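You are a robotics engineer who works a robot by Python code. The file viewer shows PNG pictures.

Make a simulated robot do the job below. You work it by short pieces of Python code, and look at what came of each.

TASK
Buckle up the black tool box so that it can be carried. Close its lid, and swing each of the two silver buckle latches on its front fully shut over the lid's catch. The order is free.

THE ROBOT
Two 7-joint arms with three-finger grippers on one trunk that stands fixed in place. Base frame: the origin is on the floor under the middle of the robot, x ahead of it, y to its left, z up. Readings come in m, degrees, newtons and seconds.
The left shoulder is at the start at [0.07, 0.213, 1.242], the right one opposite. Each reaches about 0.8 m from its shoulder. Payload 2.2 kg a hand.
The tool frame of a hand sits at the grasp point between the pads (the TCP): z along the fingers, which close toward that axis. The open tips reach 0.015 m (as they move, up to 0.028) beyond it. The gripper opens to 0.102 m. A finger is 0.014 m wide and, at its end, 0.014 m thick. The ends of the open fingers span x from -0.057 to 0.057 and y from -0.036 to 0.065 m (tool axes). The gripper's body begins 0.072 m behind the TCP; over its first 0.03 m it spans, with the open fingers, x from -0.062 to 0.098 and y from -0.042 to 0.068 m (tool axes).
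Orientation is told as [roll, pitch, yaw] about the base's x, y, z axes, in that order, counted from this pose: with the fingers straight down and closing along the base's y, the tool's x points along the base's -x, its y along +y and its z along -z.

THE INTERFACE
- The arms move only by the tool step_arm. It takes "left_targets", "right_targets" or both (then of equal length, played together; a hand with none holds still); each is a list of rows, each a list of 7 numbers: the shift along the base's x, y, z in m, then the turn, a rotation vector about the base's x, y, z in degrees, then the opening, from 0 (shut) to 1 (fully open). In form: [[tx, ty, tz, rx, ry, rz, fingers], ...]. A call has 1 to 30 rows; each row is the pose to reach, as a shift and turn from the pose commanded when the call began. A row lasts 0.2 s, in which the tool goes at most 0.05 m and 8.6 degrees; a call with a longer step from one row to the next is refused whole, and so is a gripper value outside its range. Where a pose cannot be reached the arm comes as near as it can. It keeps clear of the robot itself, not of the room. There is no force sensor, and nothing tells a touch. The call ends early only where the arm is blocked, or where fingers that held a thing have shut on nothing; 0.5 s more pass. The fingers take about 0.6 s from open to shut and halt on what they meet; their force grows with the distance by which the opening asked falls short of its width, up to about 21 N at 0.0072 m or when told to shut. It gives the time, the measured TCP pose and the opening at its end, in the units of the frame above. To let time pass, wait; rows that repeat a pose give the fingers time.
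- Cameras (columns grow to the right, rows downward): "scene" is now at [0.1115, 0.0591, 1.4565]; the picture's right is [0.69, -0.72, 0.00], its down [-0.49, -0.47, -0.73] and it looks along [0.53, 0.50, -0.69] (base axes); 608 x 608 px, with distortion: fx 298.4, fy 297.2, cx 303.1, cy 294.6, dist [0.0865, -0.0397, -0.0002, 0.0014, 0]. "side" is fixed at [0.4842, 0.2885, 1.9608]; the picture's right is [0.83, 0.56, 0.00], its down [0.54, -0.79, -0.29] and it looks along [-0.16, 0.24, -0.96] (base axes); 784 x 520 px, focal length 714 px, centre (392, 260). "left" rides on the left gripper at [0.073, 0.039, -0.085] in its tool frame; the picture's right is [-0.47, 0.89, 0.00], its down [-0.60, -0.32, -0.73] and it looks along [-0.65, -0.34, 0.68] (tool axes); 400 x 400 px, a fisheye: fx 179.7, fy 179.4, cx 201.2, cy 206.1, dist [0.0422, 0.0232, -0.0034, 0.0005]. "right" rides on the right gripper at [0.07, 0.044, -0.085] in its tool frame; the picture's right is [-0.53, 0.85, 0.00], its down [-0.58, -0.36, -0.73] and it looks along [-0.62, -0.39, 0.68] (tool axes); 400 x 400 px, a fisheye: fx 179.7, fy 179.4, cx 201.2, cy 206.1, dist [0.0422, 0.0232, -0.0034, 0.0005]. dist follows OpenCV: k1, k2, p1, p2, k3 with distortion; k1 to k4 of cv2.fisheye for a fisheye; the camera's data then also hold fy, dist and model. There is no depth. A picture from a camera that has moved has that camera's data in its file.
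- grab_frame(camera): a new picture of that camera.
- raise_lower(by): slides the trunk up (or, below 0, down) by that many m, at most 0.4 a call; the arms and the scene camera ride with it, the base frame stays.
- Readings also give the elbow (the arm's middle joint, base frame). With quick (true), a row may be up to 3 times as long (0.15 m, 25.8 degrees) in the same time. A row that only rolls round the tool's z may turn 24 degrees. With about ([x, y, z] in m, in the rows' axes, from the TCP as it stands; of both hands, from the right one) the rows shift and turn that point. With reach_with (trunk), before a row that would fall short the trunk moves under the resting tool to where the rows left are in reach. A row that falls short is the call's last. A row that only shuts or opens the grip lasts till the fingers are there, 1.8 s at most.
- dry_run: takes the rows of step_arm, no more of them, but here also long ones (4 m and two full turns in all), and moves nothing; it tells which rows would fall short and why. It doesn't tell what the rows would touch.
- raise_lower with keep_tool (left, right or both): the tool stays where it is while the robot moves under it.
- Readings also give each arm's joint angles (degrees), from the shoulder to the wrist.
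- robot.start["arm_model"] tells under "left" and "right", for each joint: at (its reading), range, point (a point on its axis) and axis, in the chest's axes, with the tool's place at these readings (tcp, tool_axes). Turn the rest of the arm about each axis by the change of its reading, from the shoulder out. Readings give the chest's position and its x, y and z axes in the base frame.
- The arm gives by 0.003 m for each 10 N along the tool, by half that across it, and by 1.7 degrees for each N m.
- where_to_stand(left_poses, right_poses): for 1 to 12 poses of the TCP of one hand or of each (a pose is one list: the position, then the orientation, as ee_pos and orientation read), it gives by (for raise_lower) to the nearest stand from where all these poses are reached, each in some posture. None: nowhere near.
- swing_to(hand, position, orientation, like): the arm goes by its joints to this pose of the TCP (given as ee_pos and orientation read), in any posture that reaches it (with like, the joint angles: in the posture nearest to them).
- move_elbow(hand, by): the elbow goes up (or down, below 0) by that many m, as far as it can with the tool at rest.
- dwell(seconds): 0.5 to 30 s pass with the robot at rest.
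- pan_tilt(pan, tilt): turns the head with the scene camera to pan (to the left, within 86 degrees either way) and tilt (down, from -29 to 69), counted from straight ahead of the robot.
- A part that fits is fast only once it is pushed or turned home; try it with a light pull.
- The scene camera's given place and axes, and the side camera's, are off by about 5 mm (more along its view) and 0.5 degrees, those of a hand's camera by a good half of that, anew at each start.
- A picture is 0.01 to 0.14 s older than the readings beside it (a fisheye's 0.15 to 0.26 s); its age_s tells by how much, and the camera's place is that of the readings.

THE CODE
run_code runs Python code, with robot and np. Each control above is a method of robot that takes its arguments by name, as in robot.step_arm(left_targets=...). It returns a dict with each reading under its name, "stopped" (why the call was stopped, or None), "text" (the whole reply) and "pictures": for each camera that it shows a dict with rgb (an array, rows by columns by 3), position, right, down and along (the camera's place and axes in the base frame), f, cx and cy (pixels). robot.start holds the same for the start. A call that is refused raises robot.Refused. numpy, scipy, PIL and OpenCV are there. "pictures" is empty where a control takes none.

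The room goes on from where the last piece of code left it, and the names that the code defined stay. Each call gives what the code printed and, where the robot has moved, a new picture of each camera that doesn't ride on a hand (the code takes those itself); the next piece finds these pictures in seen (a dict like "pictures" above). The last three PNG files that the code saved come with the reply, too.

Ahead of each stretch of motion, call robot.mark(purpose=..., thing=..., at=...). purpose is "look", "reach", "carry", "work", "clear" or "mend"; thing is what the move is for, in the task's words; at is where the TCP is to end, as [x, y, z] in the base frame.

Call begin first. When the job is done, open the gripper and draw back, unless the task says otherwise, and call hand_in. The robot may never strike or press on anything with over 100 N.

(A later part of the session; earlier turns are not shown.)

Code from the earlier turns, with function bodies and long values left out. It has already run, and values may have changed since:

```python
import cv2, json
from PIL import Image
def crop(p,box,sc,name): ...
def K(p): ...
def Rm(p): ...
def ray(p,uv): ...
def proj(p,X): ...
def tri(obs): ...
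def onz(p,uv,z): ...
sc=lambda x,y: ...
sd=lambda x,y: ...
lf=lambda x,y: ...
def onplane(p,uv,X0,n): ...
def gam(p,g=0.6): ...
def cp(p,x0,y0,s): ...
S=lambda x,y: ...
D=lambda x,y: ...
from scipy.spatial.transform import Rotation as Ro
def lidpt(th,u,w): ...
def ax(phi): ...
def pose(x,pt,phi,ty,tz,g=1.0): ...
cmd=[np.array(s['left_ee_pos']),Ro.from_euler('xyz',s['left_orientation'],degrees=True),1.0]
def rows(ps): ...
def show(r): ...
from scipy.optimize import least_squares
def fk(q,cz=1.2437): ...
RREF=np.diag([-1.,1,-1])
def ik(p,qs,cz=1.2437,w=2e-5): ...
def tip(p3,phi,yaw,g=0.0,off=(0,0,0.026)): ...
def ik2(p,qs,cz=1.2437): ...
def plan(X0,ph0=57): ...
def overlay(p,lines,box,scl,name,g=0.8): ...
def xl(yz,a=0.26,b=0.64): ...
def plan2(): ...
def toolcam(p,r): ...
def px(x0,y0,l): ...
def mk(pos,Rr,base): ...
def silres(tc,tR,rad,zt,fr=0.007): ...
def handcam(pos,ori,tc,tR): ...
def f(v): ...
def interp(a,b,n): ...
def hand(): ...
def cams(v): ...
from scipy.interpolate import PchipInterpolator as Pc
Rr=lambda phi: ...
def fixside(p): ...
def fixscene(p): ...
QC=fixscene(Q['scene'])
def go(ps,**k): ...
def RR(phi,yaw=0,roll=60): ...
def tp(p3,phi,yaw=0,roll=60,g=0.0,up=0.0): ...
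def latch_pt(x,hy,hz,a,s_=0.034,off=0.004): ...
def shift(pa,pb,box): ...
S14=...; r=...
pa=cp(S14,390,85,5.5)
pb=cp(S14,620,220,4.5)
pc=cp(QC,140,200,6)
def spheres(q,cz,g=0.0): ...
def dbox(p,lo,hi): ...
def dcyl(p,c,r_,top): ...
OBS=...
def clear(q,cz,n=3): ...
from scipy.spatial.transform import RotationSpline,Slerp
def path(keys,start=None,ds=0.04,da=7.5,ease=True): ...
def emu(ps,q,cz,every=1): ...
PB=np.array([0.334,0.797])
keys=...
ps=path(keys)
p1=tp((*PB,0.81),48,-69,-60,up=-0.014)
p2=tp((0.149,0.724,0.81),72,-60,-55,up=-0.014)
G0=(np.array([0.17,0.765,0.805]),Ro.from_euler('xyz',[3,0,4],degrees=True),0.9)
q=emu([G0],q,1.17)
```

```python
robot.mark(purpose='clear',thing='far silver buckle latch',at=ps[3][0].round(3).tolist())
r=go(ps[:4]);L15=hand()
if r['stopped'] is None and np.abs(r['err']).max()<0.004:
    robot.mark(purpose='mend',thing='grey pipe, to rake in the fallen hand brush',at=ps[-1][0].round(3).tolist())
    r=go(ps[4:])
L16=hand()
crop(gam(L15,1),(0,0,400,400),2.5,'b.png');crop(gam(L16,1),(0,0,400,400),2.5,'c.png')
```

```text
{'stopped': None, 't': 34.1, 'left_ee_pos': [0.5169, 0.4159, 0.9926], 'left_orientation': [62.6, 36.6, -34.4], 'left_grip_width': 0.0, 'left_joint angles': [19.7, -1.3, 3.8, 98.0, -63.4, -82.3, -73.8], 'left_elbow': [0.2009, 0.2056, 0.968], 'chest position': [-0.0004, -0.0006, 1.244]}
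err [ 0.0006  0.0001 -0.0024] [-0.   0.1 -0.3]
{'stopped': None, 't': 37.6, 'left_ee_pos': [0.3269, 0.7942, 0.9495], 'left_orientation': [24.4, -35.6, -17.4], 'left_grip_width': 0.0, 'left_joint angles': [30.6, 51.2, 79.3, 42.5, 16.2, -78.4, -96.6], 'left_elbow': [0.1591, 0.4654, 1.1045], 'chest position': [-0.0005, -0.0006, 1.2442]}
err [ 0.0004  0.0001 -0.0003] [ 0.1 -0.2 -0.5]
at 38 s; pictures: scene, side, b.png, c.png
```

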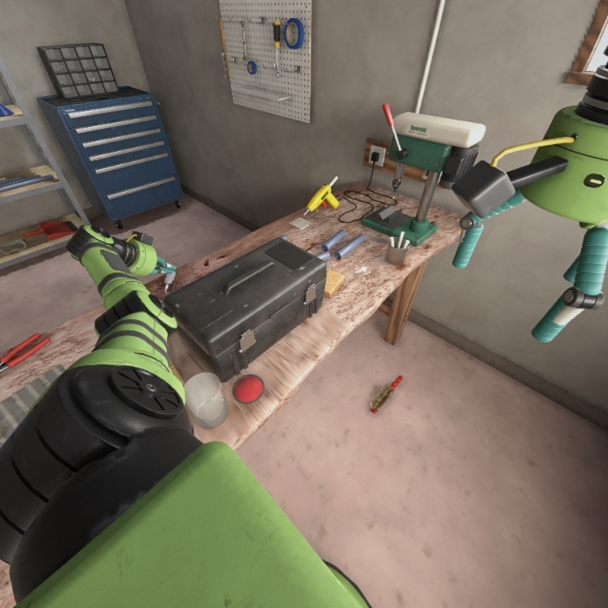

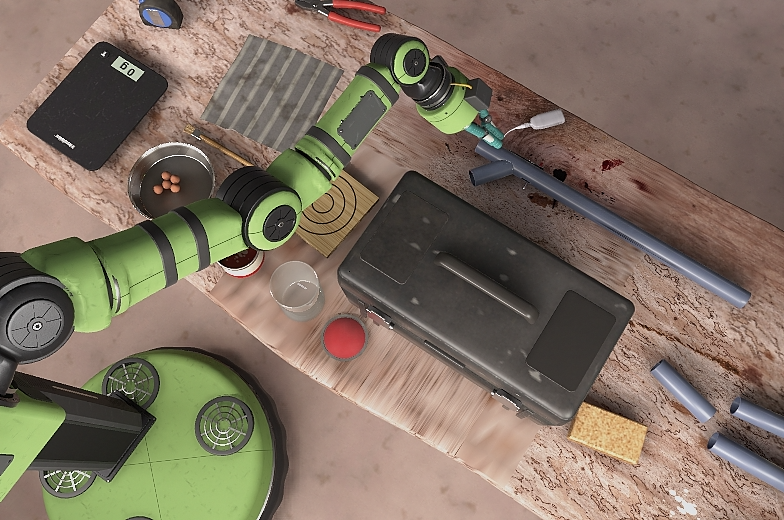

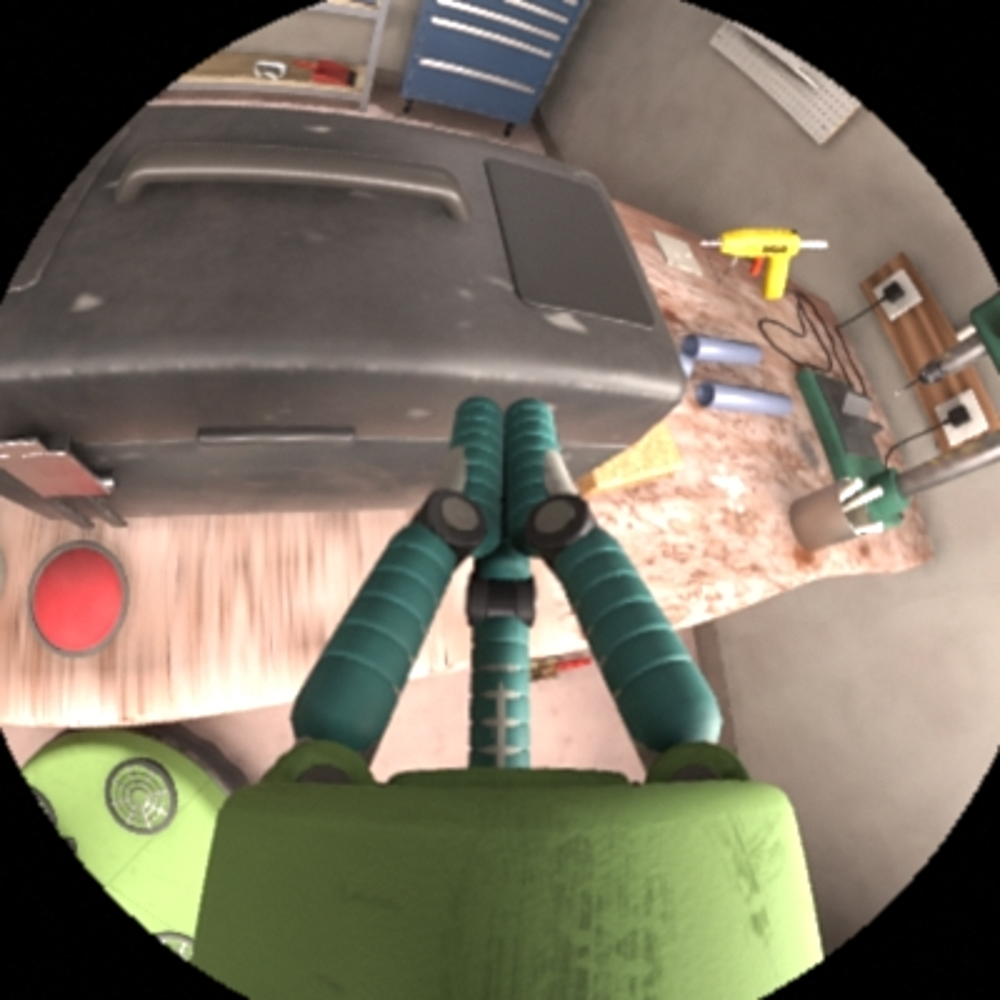

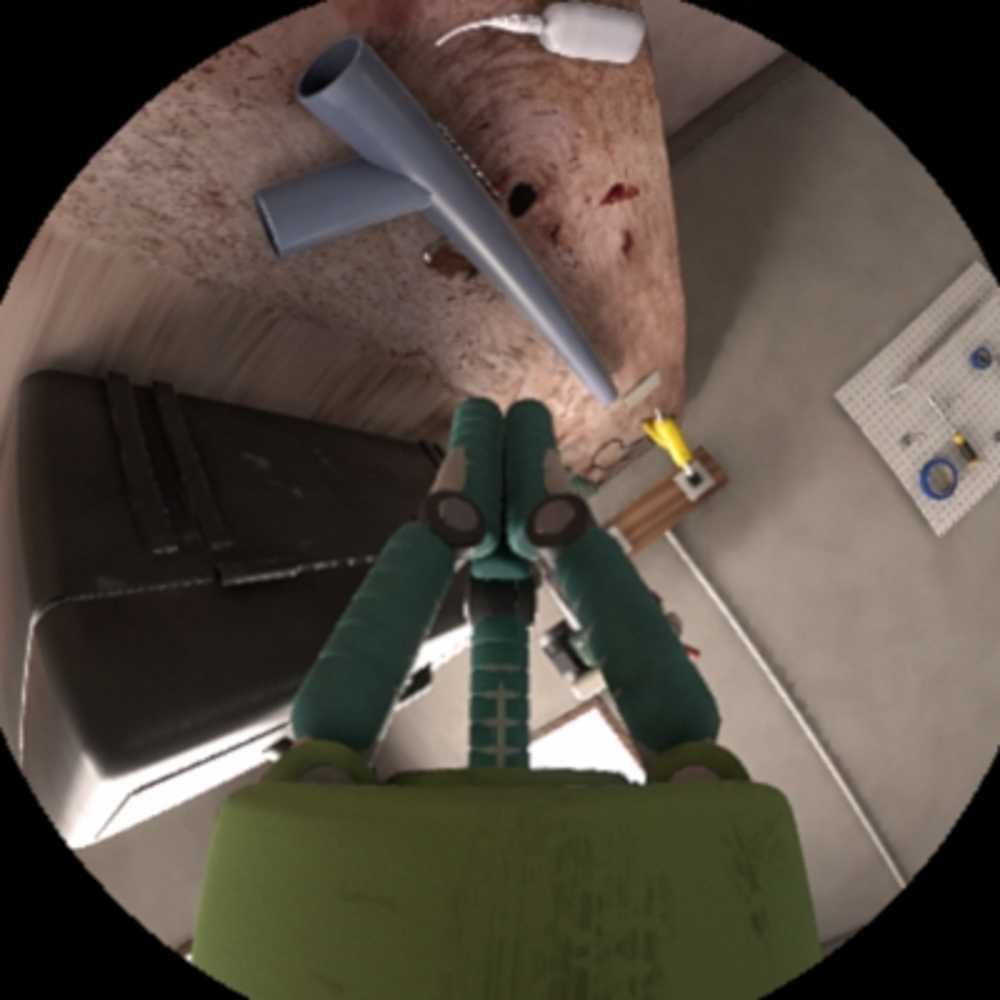

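```python
S16=fixside(seen['side']);C16=fixscene(seen['scene']);l16=cp(L16,0,0,2.5)
def trunk(by,**k):
    global CZ
    r=robot.raise_lower(by=by,**k);show(r)
    if k.get('keep_tool') not in('left','both'): cmd[0]=cmd[0]+[0,0,by]
    CZ=r['chest position'][2];r['err']=np.array(r['left_ee_pos'])-cmd[0];print('err',r['err'].round(4));return r
robot.mark(purpose='mend',thing='grey pipe, to rake in the fallen hand brush',at=p1[0].round(3).tolist())
r=trunk(-0.07)
L17=hand()
print('near end',tri([l16(330,68),pa(494,322)]),'branch end',tri([l16(267,225),pa(453,511)]))
overlay(L17,[([0.3,0.846,0.795],[0.817,0.842,0.795]),([0.3233,0.7828,0.795],[0.3713,0.8456,0.795])],(0,0,400,400),2.5,'c.png',1)
```

```text
{'stopped': None, 't': 39.1, 'left_ee_pos': [0.3269, 0.7953, 0.88], 'left_orientation': [24.4, -35.5, -17.3], 'left_grip_width': 0.0, 'left_joint angles': [31.4, 51.1, 79.9, 42.5, 14.9, -78.5, -97.1], 'left_elbow': [0.1627, 0.4642, 1.0319], 'chest position': [-0.0001, -0.0009, 1.1735]}
err [0.0004 0.0012 0.0002]
near end (array([0.2996, 0.8457, 0.7956]), [0.0007, 0.0007]) branch end (array([0.323 , 0.7826, 0.7956]), [0.0004, 0.0004])
at 39 s; pictures: scene, side, c.png
```

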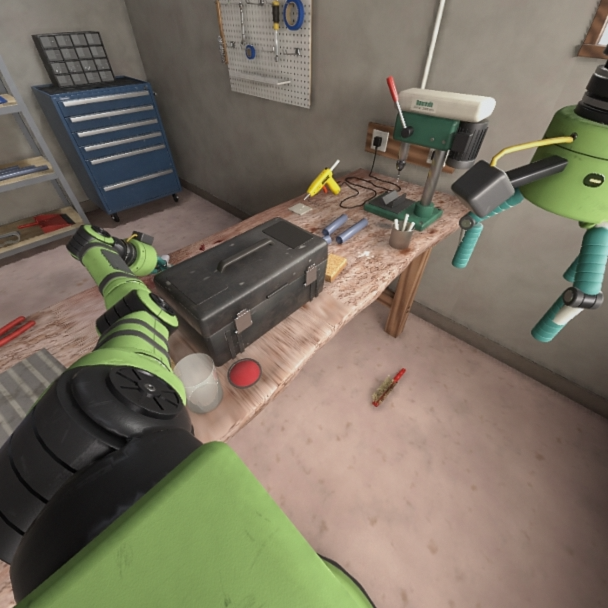

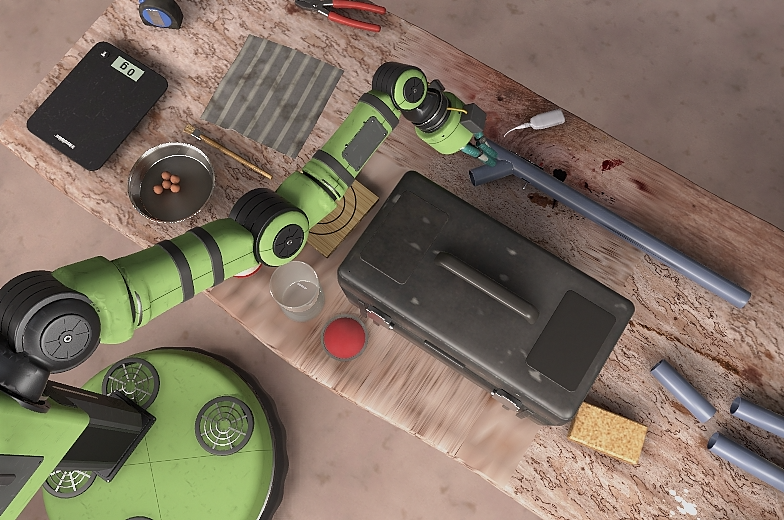

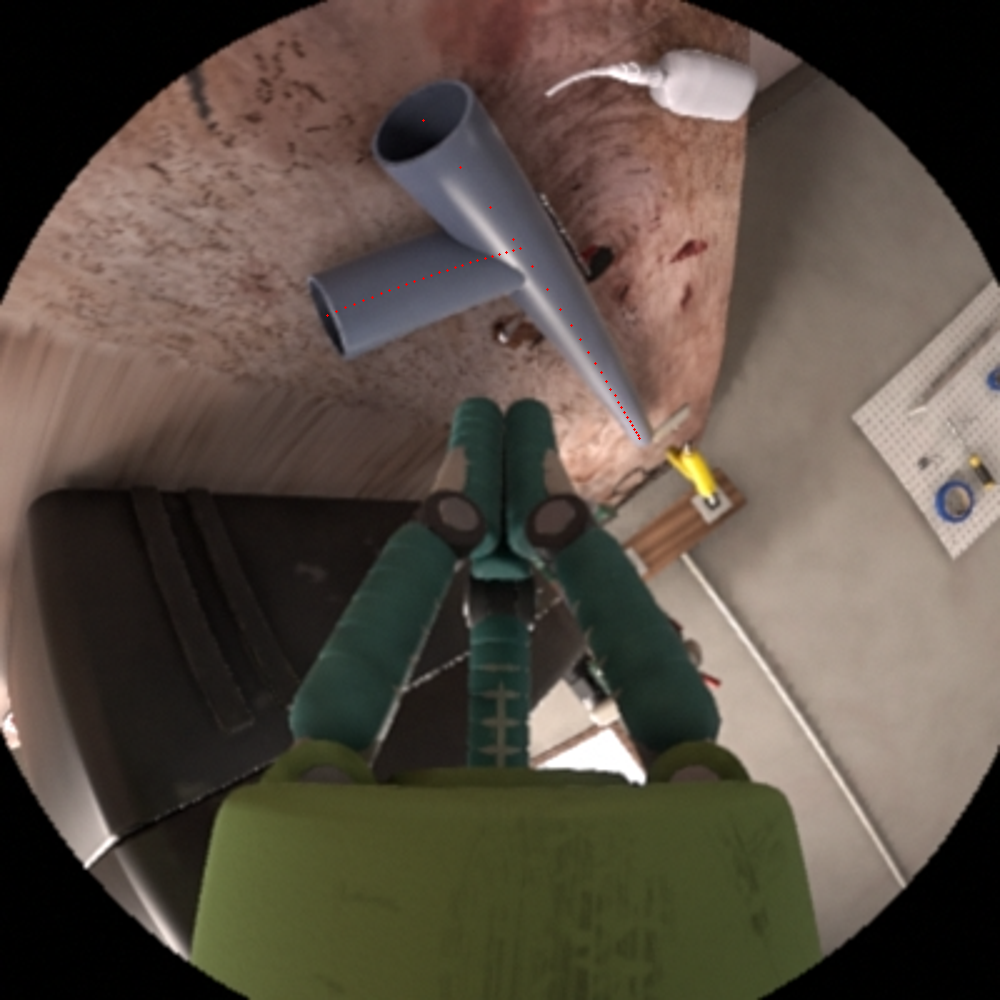

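```python
p1=tp((*PB,0.8075),48,-69,-60,up=-0.014)
r=go(interp(tuple(cmd),p1,[0.4,0.75,0.92,1]))
p2=tp((0.149,0.724,0.8075),64,-100,-82,up=-0.014)
def dragp(u,z=0.8075,a=PB,b=np.array([0.149,0.724])): return tp((*(a+(b-a)*u),z),48+16*u,-69-31*u,-60-22*u,up=-0.014)
q=emu([dragp(u) for u in np.linspace(0,1,6)],r['left_joint angles'],CZ)
crop(gam(hand(),0.9),(0,0,400,400),2.5,'c.png')
```

```text
{'stopped': None, 't': 40.4, 'left_ee_pos': [0.3272, 0.7948, 0.8404], 'left_orientation': [24.8, -35.7, -17.5], 'left_grip_width': 0.0, 'left_joint angles': [29.1, 52.8, 82.2, 32.2, 16.9, -70.2, -101.3], 'left_elbow': [0.1513, 0.4708, 1.037], 'chest position': [0.0001, -0.0012, 1.172]}
err [0.0007 0.0007 0.0031] [ 0.4 -0.4 -0.3]
0 [0.327 0.794 0.837] [  29.   52.   82.   33.   17.  -70. -101.] 0.0 [0.15 0.47 1.03] [(0.026, 'body', 'box'), (0.031, 'neck', 'box')]
1 [0.291 0.781 0.838] [  24.   52.   85.   38.   17.  -80. -101.] 0.0 [0.14 0.47 1.03] [(0.031, 'body', 'box'), (0.05, 'neck', 'box')]
2 [0.255 0.767 0.838] [  19.   52.   89.   41.   17.  -88. -102.] 0.0 [0.12 0.47 1.02] [(0.036, 'body', 'box'), (0.057, 'box2', 'box')]
3 [0.22  0.753 0.838] [  14.   52.   91.   44.   17.  -95. -104.] 0.0 [0.11 0.47 1.02] [(0.052, 'body', 'box'), (0.059, 'box2', 'box')]
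4 [0.185 0.739 0.838] [  10.   52.   94.   48.   17. -102. -105.] 0.0 [0.1  0.47 1.01] [(0.069, 'box2', 'box'), (0.069, 'elbow', 'beaker')]
5 [0.15  0.724 0.838] [   5.   50.   96.   52.   16. -107. -108.] 0.0 [0.08 0.46 1.  ] [(0.069, 'elbow', 'beaker'), (0.076, 'elbow', 'can')]
at 40 s; pictures: scene, side, c.png
```

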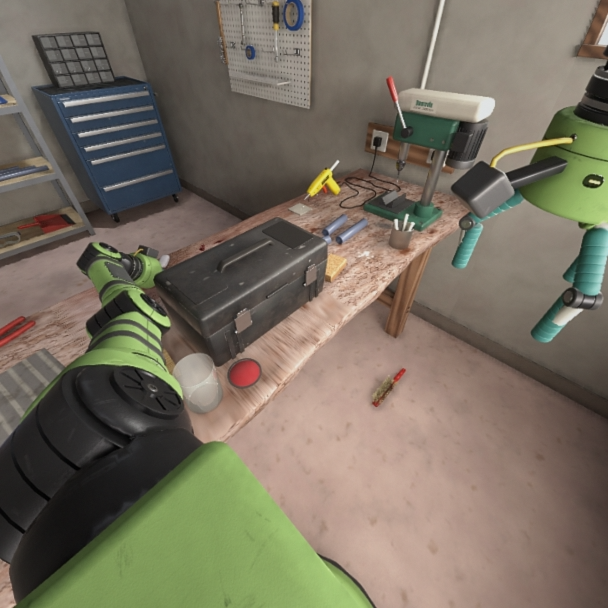

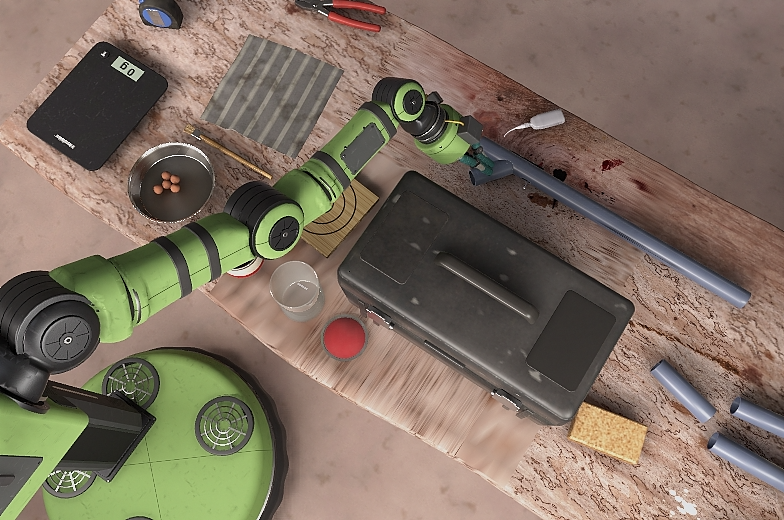

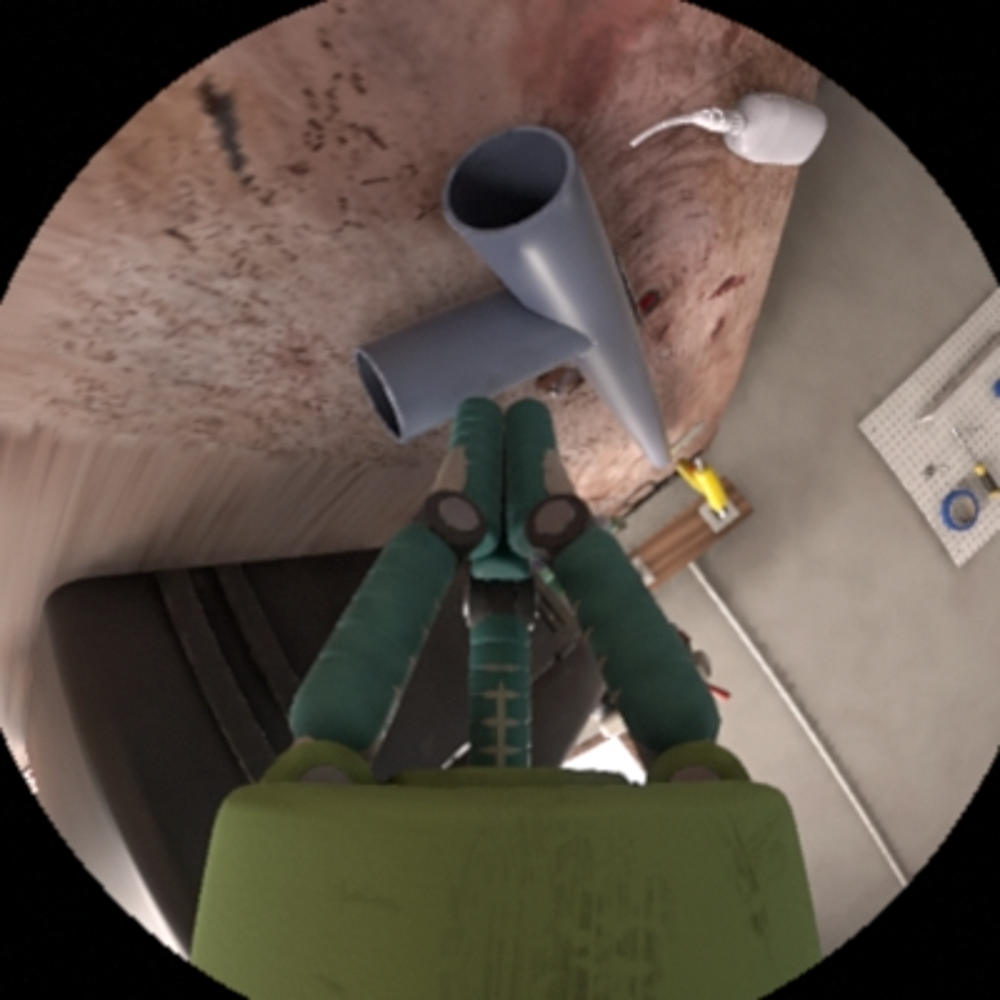

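```python
robot.mark(purpose='mend',thing='grey pipe, to rake in the fallen hand brush',at=p2[0].round(3).tolist())
r=go([dragp(u) for u in (0.03,0.08,0.13,0.16)])
crop(gam(hand(),0.9),(0,0,400,400),2.5,'c.png')
```

```text
{'stopped': None, 't': 41.8, 'left_ee_pos': [0.2975, 0.7825, 0.8369], 'left_orientation': [20.2, -34.8, -17.1], 'left_grip_width': 0.0, 'left_joint angles': [24.8, 52.3, 84.5, 36.7, 17.5, -78.2, -101.2], 'left_elbow': [0.1361, 0.4703, 1.029], 'chest position': [-0.0001, 0.0007, 1.1743]}
err [-0.0005 -0.001  -0.0007] [ 0.  -0.2 -0.3]
at 42 s; pictures: scene, side, c.png
```

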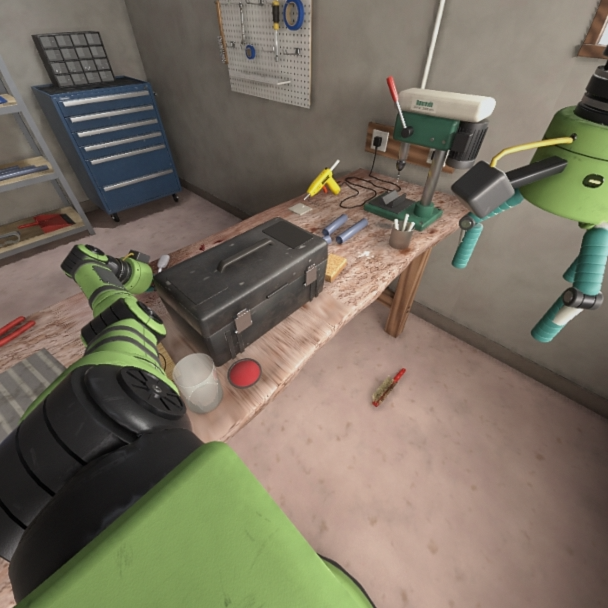

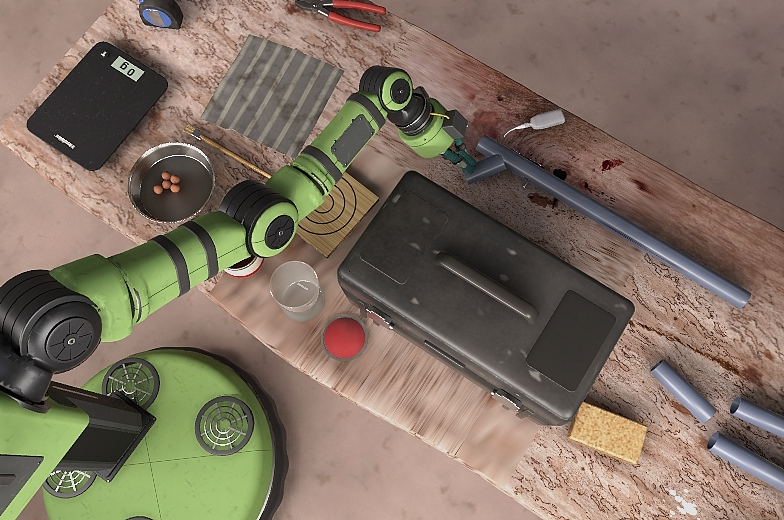

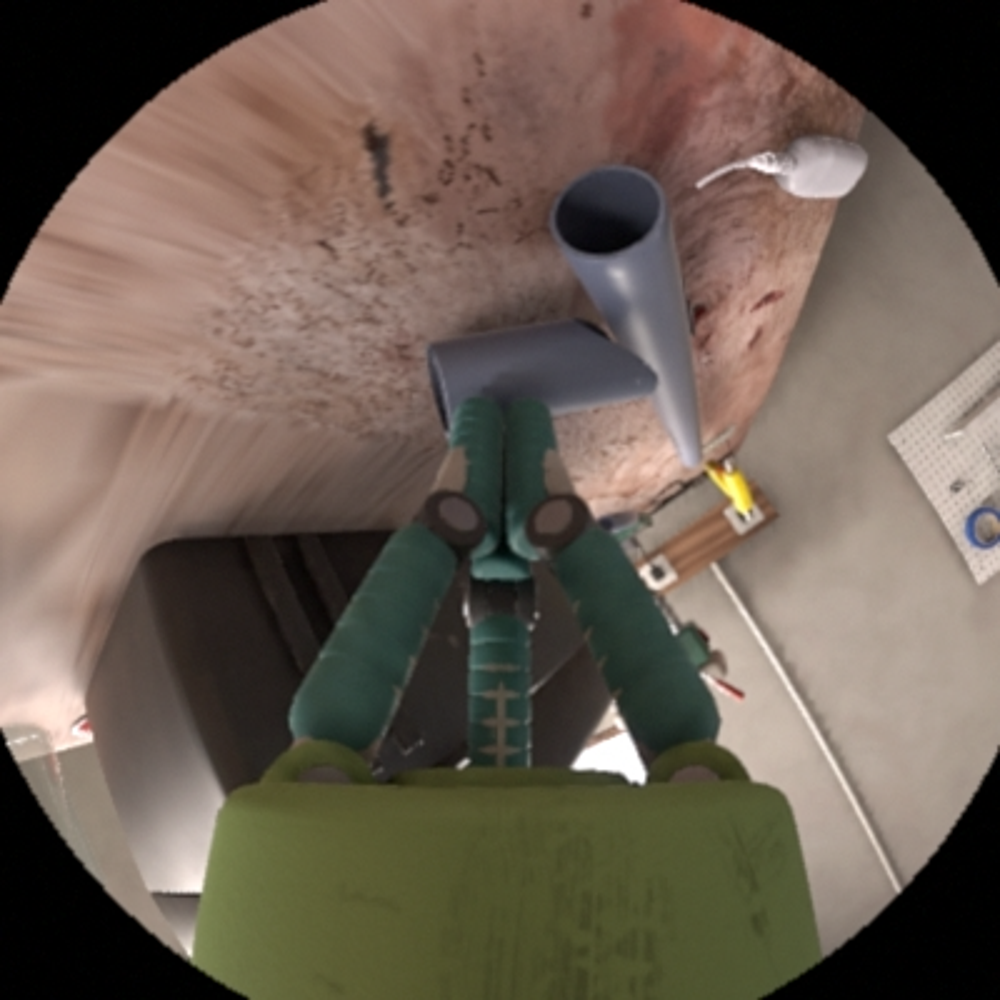

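```python
S18=fixside(seen['side']);crop(gam(S18,0.85),(390,85,600,235),5.5,'a.png')
def frad(g): return 0.0081 if g<0.03 else 0.007+0.05*g
def ftip(g): return float(np.interp(frad(g),[0.008,0.025,0.035,0.045,0.05,0.057],[0.027,0.028,0.027,0.024,0.021,0.016]))
def fpts(p):
    R=p[1].as_matrix()@RREF;rad=frad(p[2]);zt=ftip(p[2]);out=[]
    for a in (90,-30,210):
        c=rad*np.array([np.cos(np.radians(a)),np.sin(np.radians(a))])
        l=[(c[0]+0.004*np.cos(t),c[1]+0.004*np.sin(t),z) for t in np.linspace(0,6.28,24) for z in np.linspace(zt-0.04,zt-0.003,25)]
        out.append(p[0]+np.array(l)@R.T)
    return out
def dpipe(p,a,b,R_=0.0152):
    a=np.array(a);u=np.array(b)-a;Ln=np.linalg.norm(u);u/=Ln;o=[]
    for X in fpts(p):
        t=(X-a)@u;v=X-a-t[:,None]*u;d=np.linalg.norm(v,axis=1)-R_-0.003;i=d.argmin();o.append((d[i],t[i],np.degrees(np.arctan2(v[i]@np.cross([0,0,1],u),v[i][2]))))
    return np.array(o)
PA0=np.array([0.2998,0.846,0.7956]);PB0=np.array([0.8165,0.8417,0.7956])
def groove(phi,yaw,g,a=PA0,b=PB0,t0=0.022):
    def mkp(v): return (np.array(v[:3]),RR(phi,yaw,v[3]*1000),g)
    def f(v):
        d=dpipe(mkp(v),a,b);return [d[1,0],d[2,0],(d[1,1]+d[2,1])/2-t0,(d[1,2]+d[2,2])*1e-4]
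    best=None
    for r0 in (-0.015,0,0.015):
        s_=least_squares(f,[*tp(a+(b-a)/np.linalg.norm(b-a)*t0+[0,0,0.016],phi,yaw,0,up=-0.008)[0],r0],diff_step=None,x_scale=1e-3)
        if best is None or s_.cost<best.cost:best=s_
    return mkp(best.x),best.x[3]*1000
qn=np.array(r['left_joint angles'])
for phi,yaw in [(45,-50),(42,-52),(40,-55),(45,-55),(50,-50)]:
    p,ro=groove(phi,yaw,0.2);print(phi,yaw,round(ro,1),p[0].round(4),dpipe(p,PA0,PB0).round(3).tolist())
    for cz in (1.174,1.144,1.124):
        qq,e=ik(p,qn,cz);print('   ',cz,qq.round(),round(e,4),clear(qq,cz,4))
```

```text
45 -50 1.9 [0.3156 0.8392 0.8367] [[0.016, 0.037, 15.693], [0.0, 0.014, 32.043], [0.0, 0.03, -32.043]]
    1.174 [  25.   54.   74.   29.   22.  -53. -144.] 0.0 [(0.024, 'wrist', 'box'), (0.025, 'fore', 'box'), (0.039, 'neck', 'box'), (0.043, 'body', 'box')]
    1.144 [  24.   52.   72.   38.   22.  -60. -139.] 0.0 [(0.023, 'fore', 'box'), (0.024, 'wrist', 'box'), (0.039, 'neck', 'box'), (0.043, 'body', 'box')]
    1.124 [  23.   52.   71.   42.   22.  -63. -136.] 0.0 [(0.022, 'fore', 'box'), (0.023, 'elbow', 'beaker'), (0.024, 'wrist', 'box'), (0.03, 'upper', 'beaker')]
42 -52 1.1 [0.3138 0.839  0.8361] [[0.017, 0.036, 14.357], [0.0, 0.014, 31.56], [-0.0, 0.03, -32.008]]
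    1.174 [  24.   53.   78.   29.   26.  -53. -149.] 0.0 [(0.029, 'wrist', 'box'), (0.03, 'fore', 'box'), (0.042, 'neck', 'box'), (0.043, 'body', 'box')]
    1.144 [  22.   52.   75.   39.   26.  -60. -144.] 0.0 [(0.029, 'fore', 'box'), (0.029, 'wrist', 'box'), (0.038, 'elbow', 'beaker'), (0.042, 'neck', 'box')]
    1.124 [  22.   51.   74.   43.   25.  -63. -141.] 0.0 [(0.018, 'elbow', 'beaker'), (0.025, 'upper', 'beaker'), (0.028, 'fore', 'box'), (0.029, 'wrist', 'box')]
40 -55 0.8 [0.3127 0.839  0.8355] [[0.017, 0.036, 12.695], [0.0, 0.015, 33.103], [-0.0, 0.029, -33.103]]
    1.174 [  24.   56.   82.   24.   28.  -53. -157.] 0.0 [(0.038, 'wrist', 'box'), (0.039, 'fore', 'box'), (0.045, 'box2', 'box'), (0.047, 'body', 'box')]
    1.144 [  22.   53.   78.   36.   28.  -60. -150.] 0.0 [(0.037, 'fore', 'box'), (0.038, 'wrist', 'box'), (0.044, 'elbow', 'beaker'), (0.045, 'box2', 'box')]
    1.124 [  22.   52.   77.   41.   28.  -63. -147.] 0.0 [(0.022, 'elbow', 'beaker'), (0.029, 'upper', 'beaker'), (0.037, 'fore', 'box'), (0.038, 'wrist', 'box')]
45 -55 0.8 [0.3145 0.8403 0.8364] [[0.016, 0.037, 14.765], [0.0, 0.015, 33.103], [-0.0, 0.029, -33.103]]
    1.174 [  29.   62.   76.   12.   23.  -49. -155.] 0.0016 [(0.036, 'wrist', 'box'), (0.038, 'fore', 'box'), (0.048, 'neck', 'box'), (0.049, 'body', 'box')]
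    1.144 [  26.   57.   74.   29.   23.  -60. -147.] 0.0 [(0.034, 'fore', 'box'), (0.038, 'wrist', 'box'), (0.05, 'neck', 'box'), (0.051, 'body', 'box')]
    1.124 [  26.   56.   73.   35.   24.  -64. -144.] 0.0 [(0.032, 'fore', 'box'), (0.038, 'wrist', 'box'), (0.043, 'elbow', 'beaker'), (0.05, 'neck', 'box')]
50 -50 2.8 [0.317  0.8403 0.8373] [[0.015, 0.038, 17.189], [0.0, 0.014, 29.755], [0.0, 0.03, -29.755]]
    1.174 [  34.   62.   71.   12.   13.  -49. -144.] 0.0008 [(0.03, 'fore', 'box'), (0.03, 'wrist', 'box'), (0.044, 'neck', 'box'), (0.049, 'body', 'box')]
    1.144 [  29.   57.   68.   29.   17.  -60. -138.] 0.0 [(0.024, 'fore', 'box'), (0.03, 'wrist', 'box'), (0.045, 'neck', 'box'), (0.05, 'body', 'box')]
    1.124 [  28.   57.   66.   34.   18.  -64. -135.] 0.0 [(0.021, 'fore', 'box'), (0.03, 'wrist', 'box'), (0.045, 'neck', 'box'), (0.048, 'elbow', 'beaker')]
at 42 s; pictures: a.png
```

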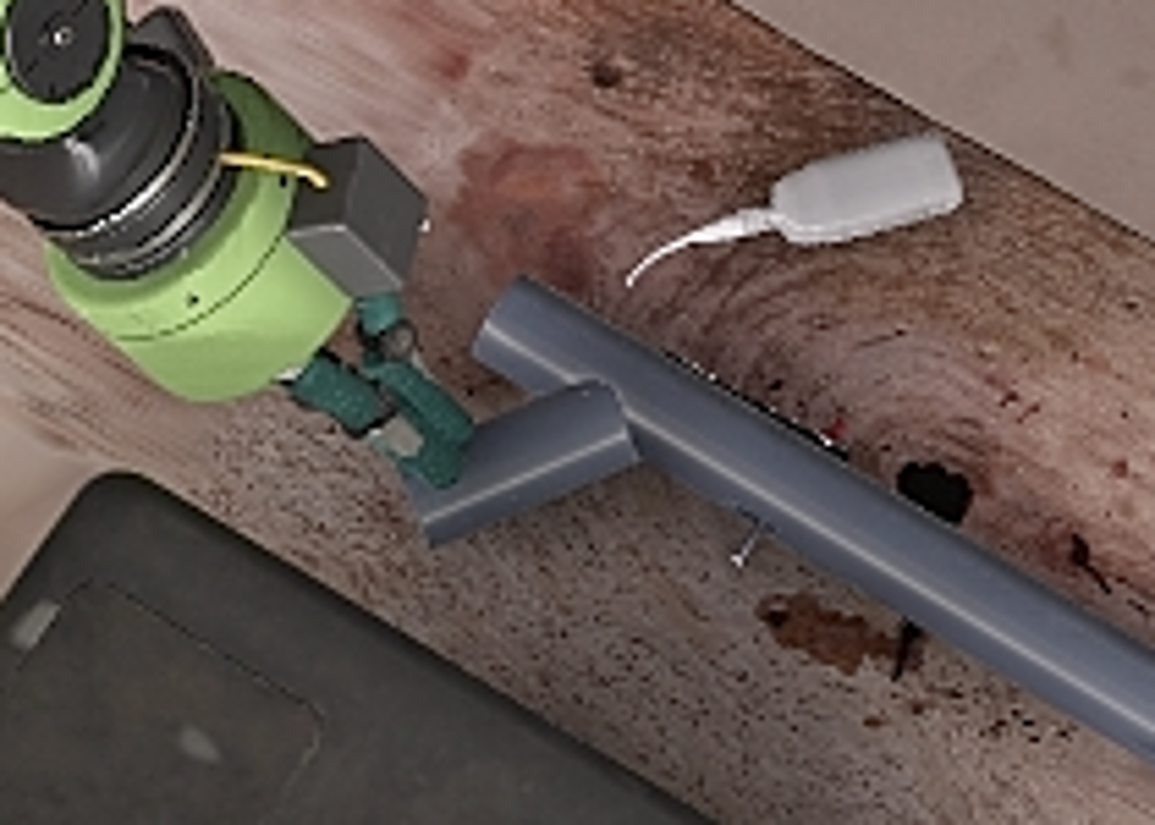

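```python
pa=cp(S18,390,85,5.5)
PA=onz(*pa(499,315),0.7956);print(PA,'offcut',onz(*pa(420,505),0.7956),onz(*pa(614,420),0.7956))
g0,ro=groove(44,-51,0.2,PA,PB0,0.018);print(g0[0],ro,dpipe(g0,PA,PB0).round(3))
print('to offcut',dpipe(g0,onz(*pa(420,505),0.7956),onz(*pa(614,420),0.7956)).round(3))
keys=[(cmd[0]+[-0.002,0.004,0.016],cmd[1],0.05),(g0[0]+[-0.002,-0.004,0.016],g0[1],0.2),(g0[0]+[0,0,0.008],g0[1],0.2)]
ps=path(keys,da=8.2)
q=emu(ps,qn,CZ,2)
emu([(g0[0]+[-d,0,0],g0[1],0.2) for d in (0,0.05,0.1,0.15,0.2)],q,CZ)
d=robot.dry_run(left_targets=rows(ps+[g0]));print(d['text'])
if 'every row' in d['text']:
    robot.mark(purpose='mend',thing='grey pipe, to rake in the fallen hand brush',at=g0[0].round(3).tolist())
    r=go(ps)
    L19=hand();overlay(L19,[(PA,PB0)],(0,0,400,400),2.5,'c.png',0.8)
    crop(gam(robot.grab_frame(camera='side')['pictures']['side'],0.85),(390,85,600,235),5.5,'a.png')
```

```text
[0.29997524 0.84943636 0.7956    ] offcut [0.313383 0.778975 0.7956  ] [0.34988987 0.83795962 0.7956    ]
[0.31131871 0.84239287 0.83651327] 1.8851140513972238 [[  0.016   0.033  14.997]
 [  0.      0.01   32.372]
 [  0.      0.026 -32.372]]
to offcut [[ 0.023  0.078 33.497]
 [ 0.027  0.067 67.099]
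 [ 0.004  0.057 42.28 ]]
0 [0.296 0.788 0.854] [  25.   53.   84.   38.   17.  -80. -100.] 0.0 [0.14 0.47 1.03] [(0.034, 'body', 'box'), (0.052, 'neck', 'box')]
2 [0.297 0.802 0.854] [  24.   52.   81.   40.   18.  -75. -112.] 0.0 [0.14 0.47 1.03] [(0.036, 'body', 'box'), (0.049, 'neck', 'box')]
4 [0.301 0.814 0.853] [  23.   51.   78.   42.   20.  -70. -123.] 0.0 [0.14 0.46 1.02] [(0.036, 'body', 'box'), (0.044, 'neck', 'box')]
6 [0.306 0.829 0.853] [  22.   51.   76.   40.   23.  -63. -136.] 0.0 [0.14 0.46 1.02] [(0.039, 'body', 'box'), (0.04, 'wrist', 'box')]
8 [0.311 0.842 0.845] [  24.   55.   74.   29.   25.  -54. -146.] 0.0 [0.14 0.47 1.04] [(0.034, 'wrist', 'box'), (0.035, 'fore', 'box')]
0 [0.311 0.842 0.837] [  24.   56.   74.   26.   26.  -52. -147.] 0.0 [0.14 0.48 1.04] [(0.031, 'wrist', 'box'), (0.032, 'fore', 'box')]
1 [0.261 0.842 0.837] [  15.   53.   83.   35.   28.  -59. -149.] 0.0 [0.12 0.47 1.02] [(0.05, 'box2', 'box'), (0.065, 'body', 'box')]
2 [0.211 0.842 0.837] [   7.   52.   91.   39.   31.  -64. -153.] 0.0 [0.09 0.47 1.01] [(0.066, 'box2', 'box'), (0.072, 'elbow', 'beaker')]
3 [0.161 0.842 0.837] [  -1.   52.   99.   39.   34.  -67. -157.] 0.0 [0.07 0.47 1.01] [(0.076, 'body', 'bench'), (0.084, 'elbow', 'can')]
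4 [0.111 0.842 0.837] [  -9.   54.  107.   34.   38.  -69. -162.] 0.0 [0.04 0.47 1.02] [(0.076, 'body', 'bench'), (0.094, 'elbow', 'can')]
every row is in reach
{'stopped': None, 't': 44.1, 'left_ee_pos': [0.311, 0.8438, 0.8441], 'left_orientation': [45.7, 1.3, -52.5], 'left_grip_width': 0.0164, 'left_joint angles': [23.7, 55.6, 72.4, 27.3, 26.5, -53.6, -145.8], 'left_elbow': [0.1387, 0.4773, 1.04], 'chest position': [-0.0, 0.001, 1.1743]}
err [-0.0003  0.0014 -0.0004] [-0.2  0.2 -0.2]
at 45 s; pictures: scene, side, c.png, a.png
```

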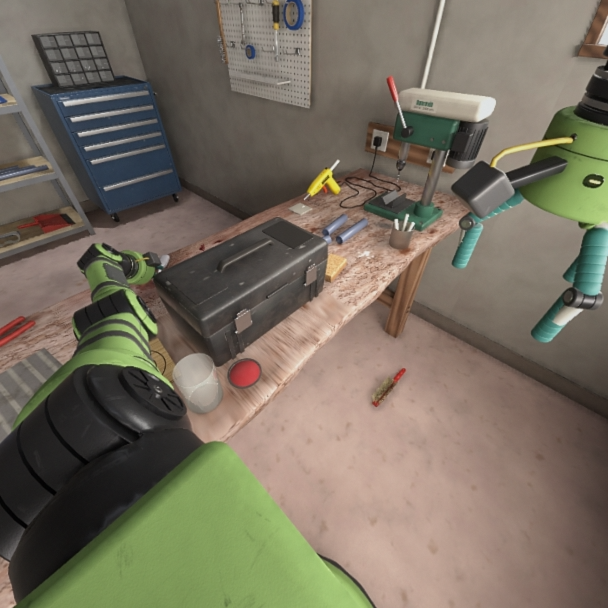

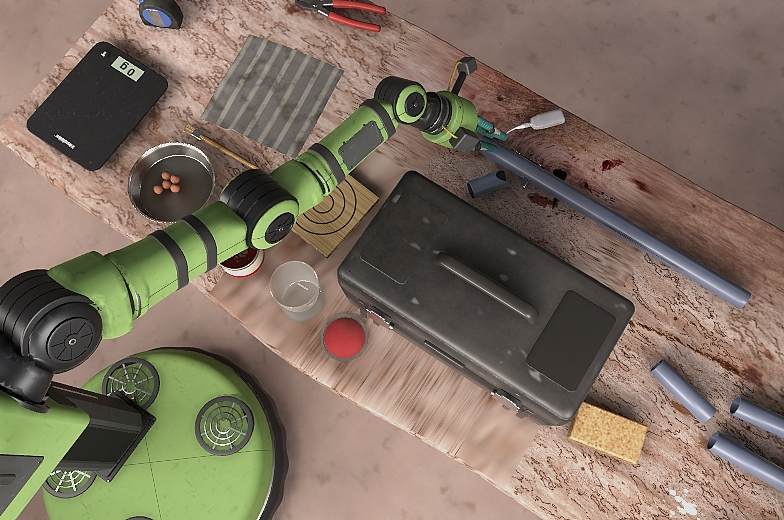

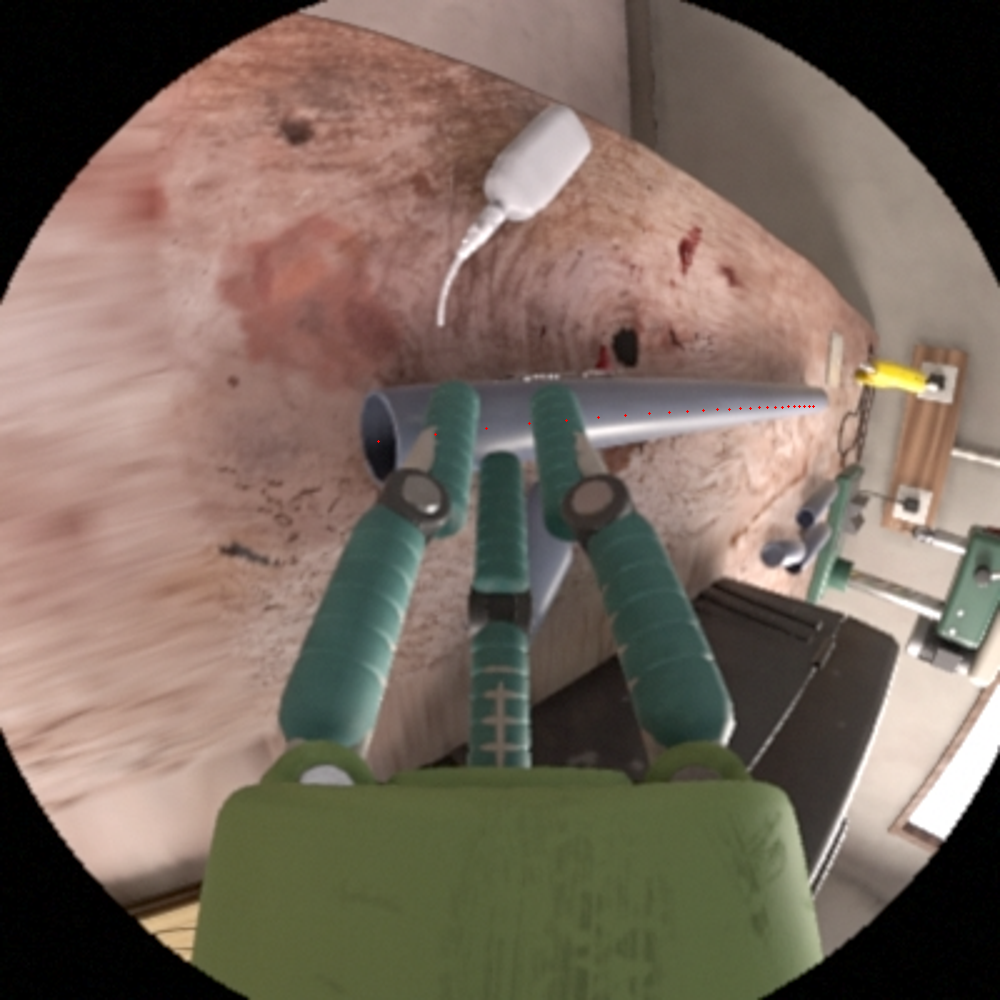

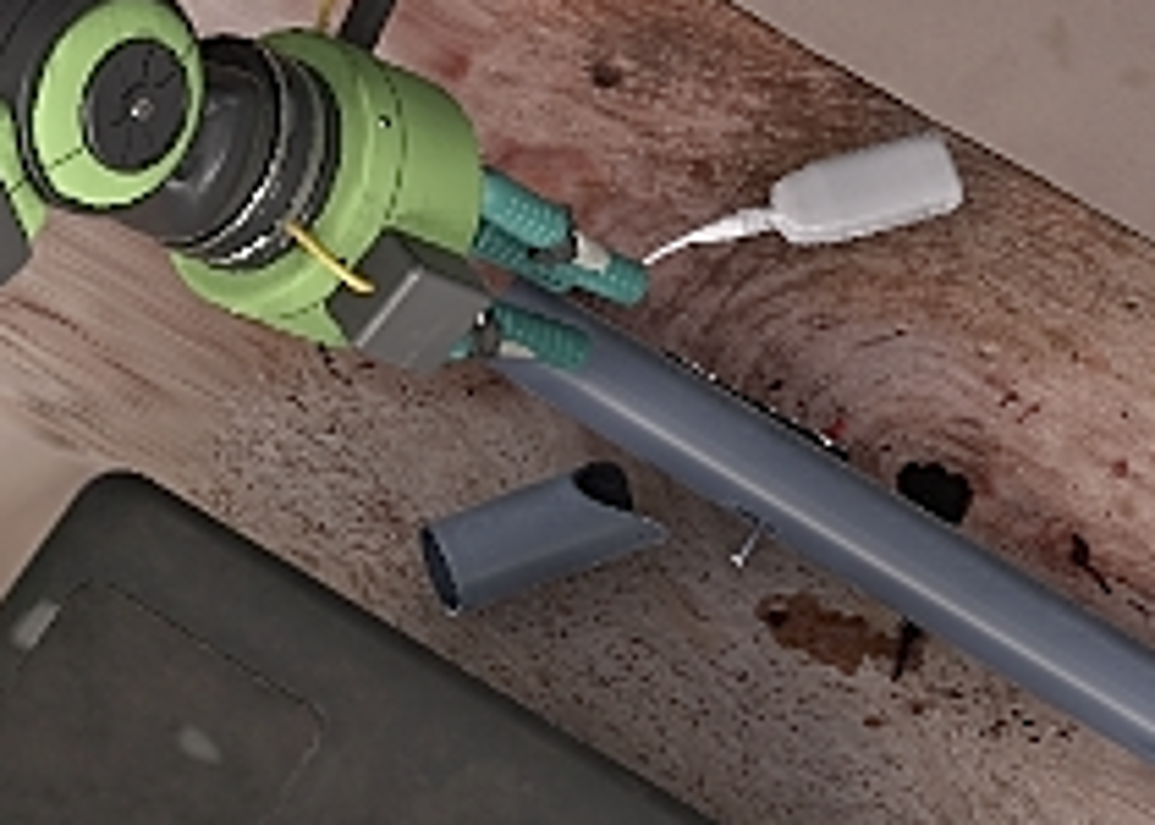

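```python
def side(): return fixside(robot.grab_frame(camera='side')['pictures']['side'])
def scene(): return fixscene(robot.grab_frame(camera='scene')['pictures']['scene'])
S19=side();L19=hand()
im=np.hstack([cv2.resize(gam(p,0.75)[125:215,455:545],None,fx=7,fy=7,interpolation=cv2.INTER_CUBIC) for p in (S14,S19)]);Image.fromarray(im).save('a.png')
overlay(L19,[(PA,PB0),(PA0,PB0)],(120,120,280,280),6,'c.png',0.8)
```

```text
at 46 s; pictures: a.png, c.png
```

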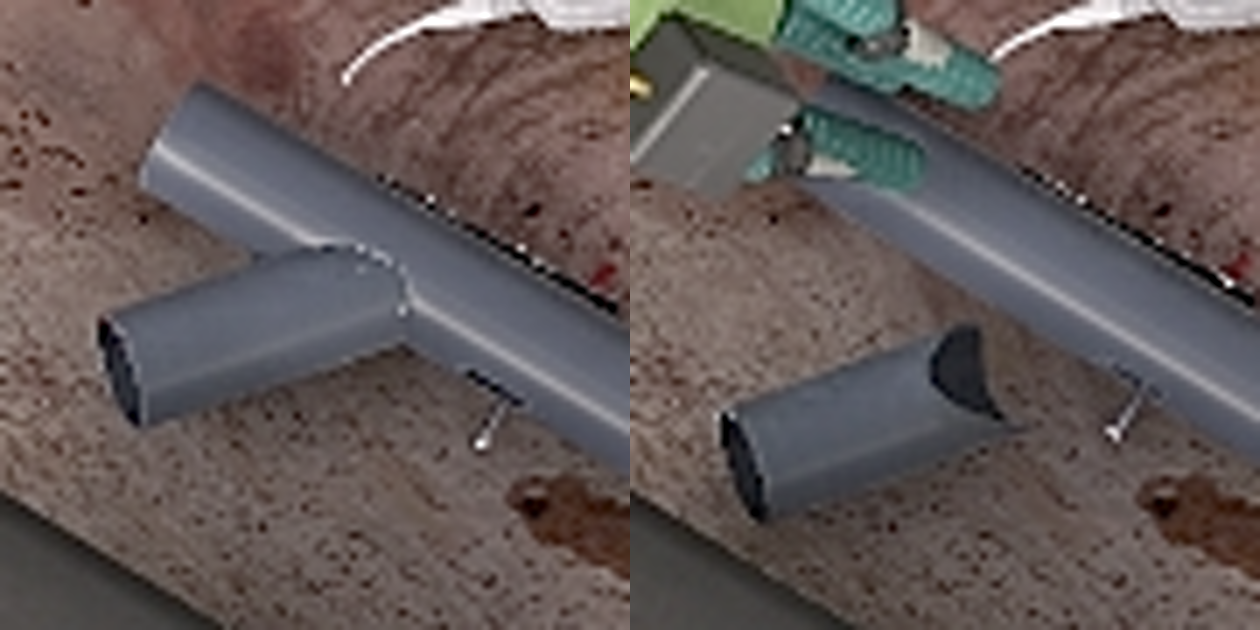

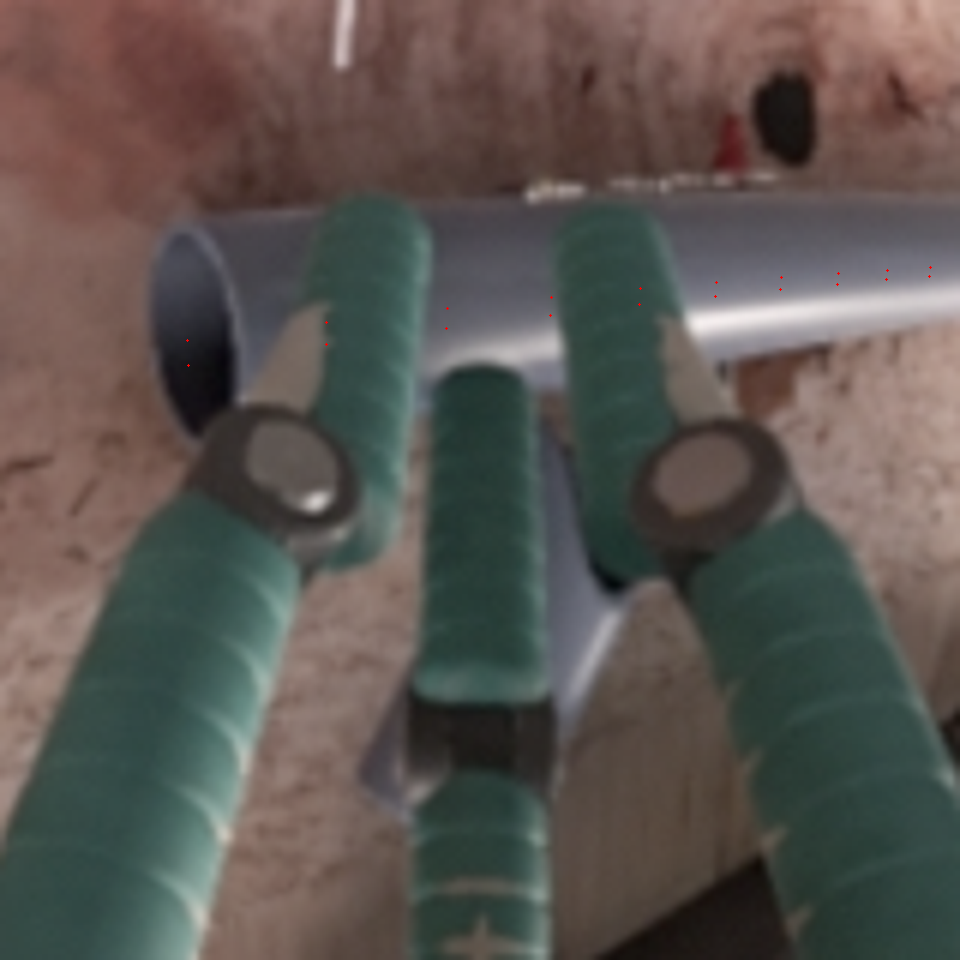

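```python
gp=g0[0]+[0,-0.001,-0.002]
r=go([(gp+[0,0,0.003],g0[1],0.2),(gp,g0[1],0.2)])
if r['stopped'] is None and 0.001<r['err'][2]<0.006:
    r=go([(gp+[-d,0,0],g0[1],0.2) for d in (0.006,0.018,0.032,0.04)])
L20=hand();overlay(L20,[(PA-[0.04,0,0],PB0-[0.04,0,0])],(0,0,400,400),2.5,'c.png',0.8)
crop(gam(side(),0.85),(390,85,600,235),5.5,'a.png')
```

```text
{'stopped': None, 't': 47.5, 'left_ee_pos': [0.3112, 0.8435, 0.8388], 'left_orientation': [46.3, 1.2, -52.3], 'left_grip_width': 0.0185, 'left_joint angles': [24.0, 56.5, 72.8, 23.9, 27.6, -51.3, -147.5], 'left_elbow': [0.1337, 0.4804, 1.0459], 'chest position': [-0.001, -0.001, 1.172]}
err [-0.0001  0.0021  0.0043] [ 0.1 -0.3  0. ]
{'stopped': None, 't': 48.8, 'left_ee_pos': [0.2718, 0.8415, 0.8387], 'left_orientation': [46.3, 1.4, -52.5], 'left_grip_width': 0.0185, 'left_joint angles': [15.1, 53.1, 79.1, 33.9, 30.5, -57.5, -147.7], 'left_elbow': [0.1174, 0.4725, 1.0218], 'chest position': [-0.0008, -0.0006, 1.172]}
err [0.0005 0.0001 0.0042] [ 0.2 -0.2 -0.2]
at 49 s; pictures: scene, side, c.png, a.png
```

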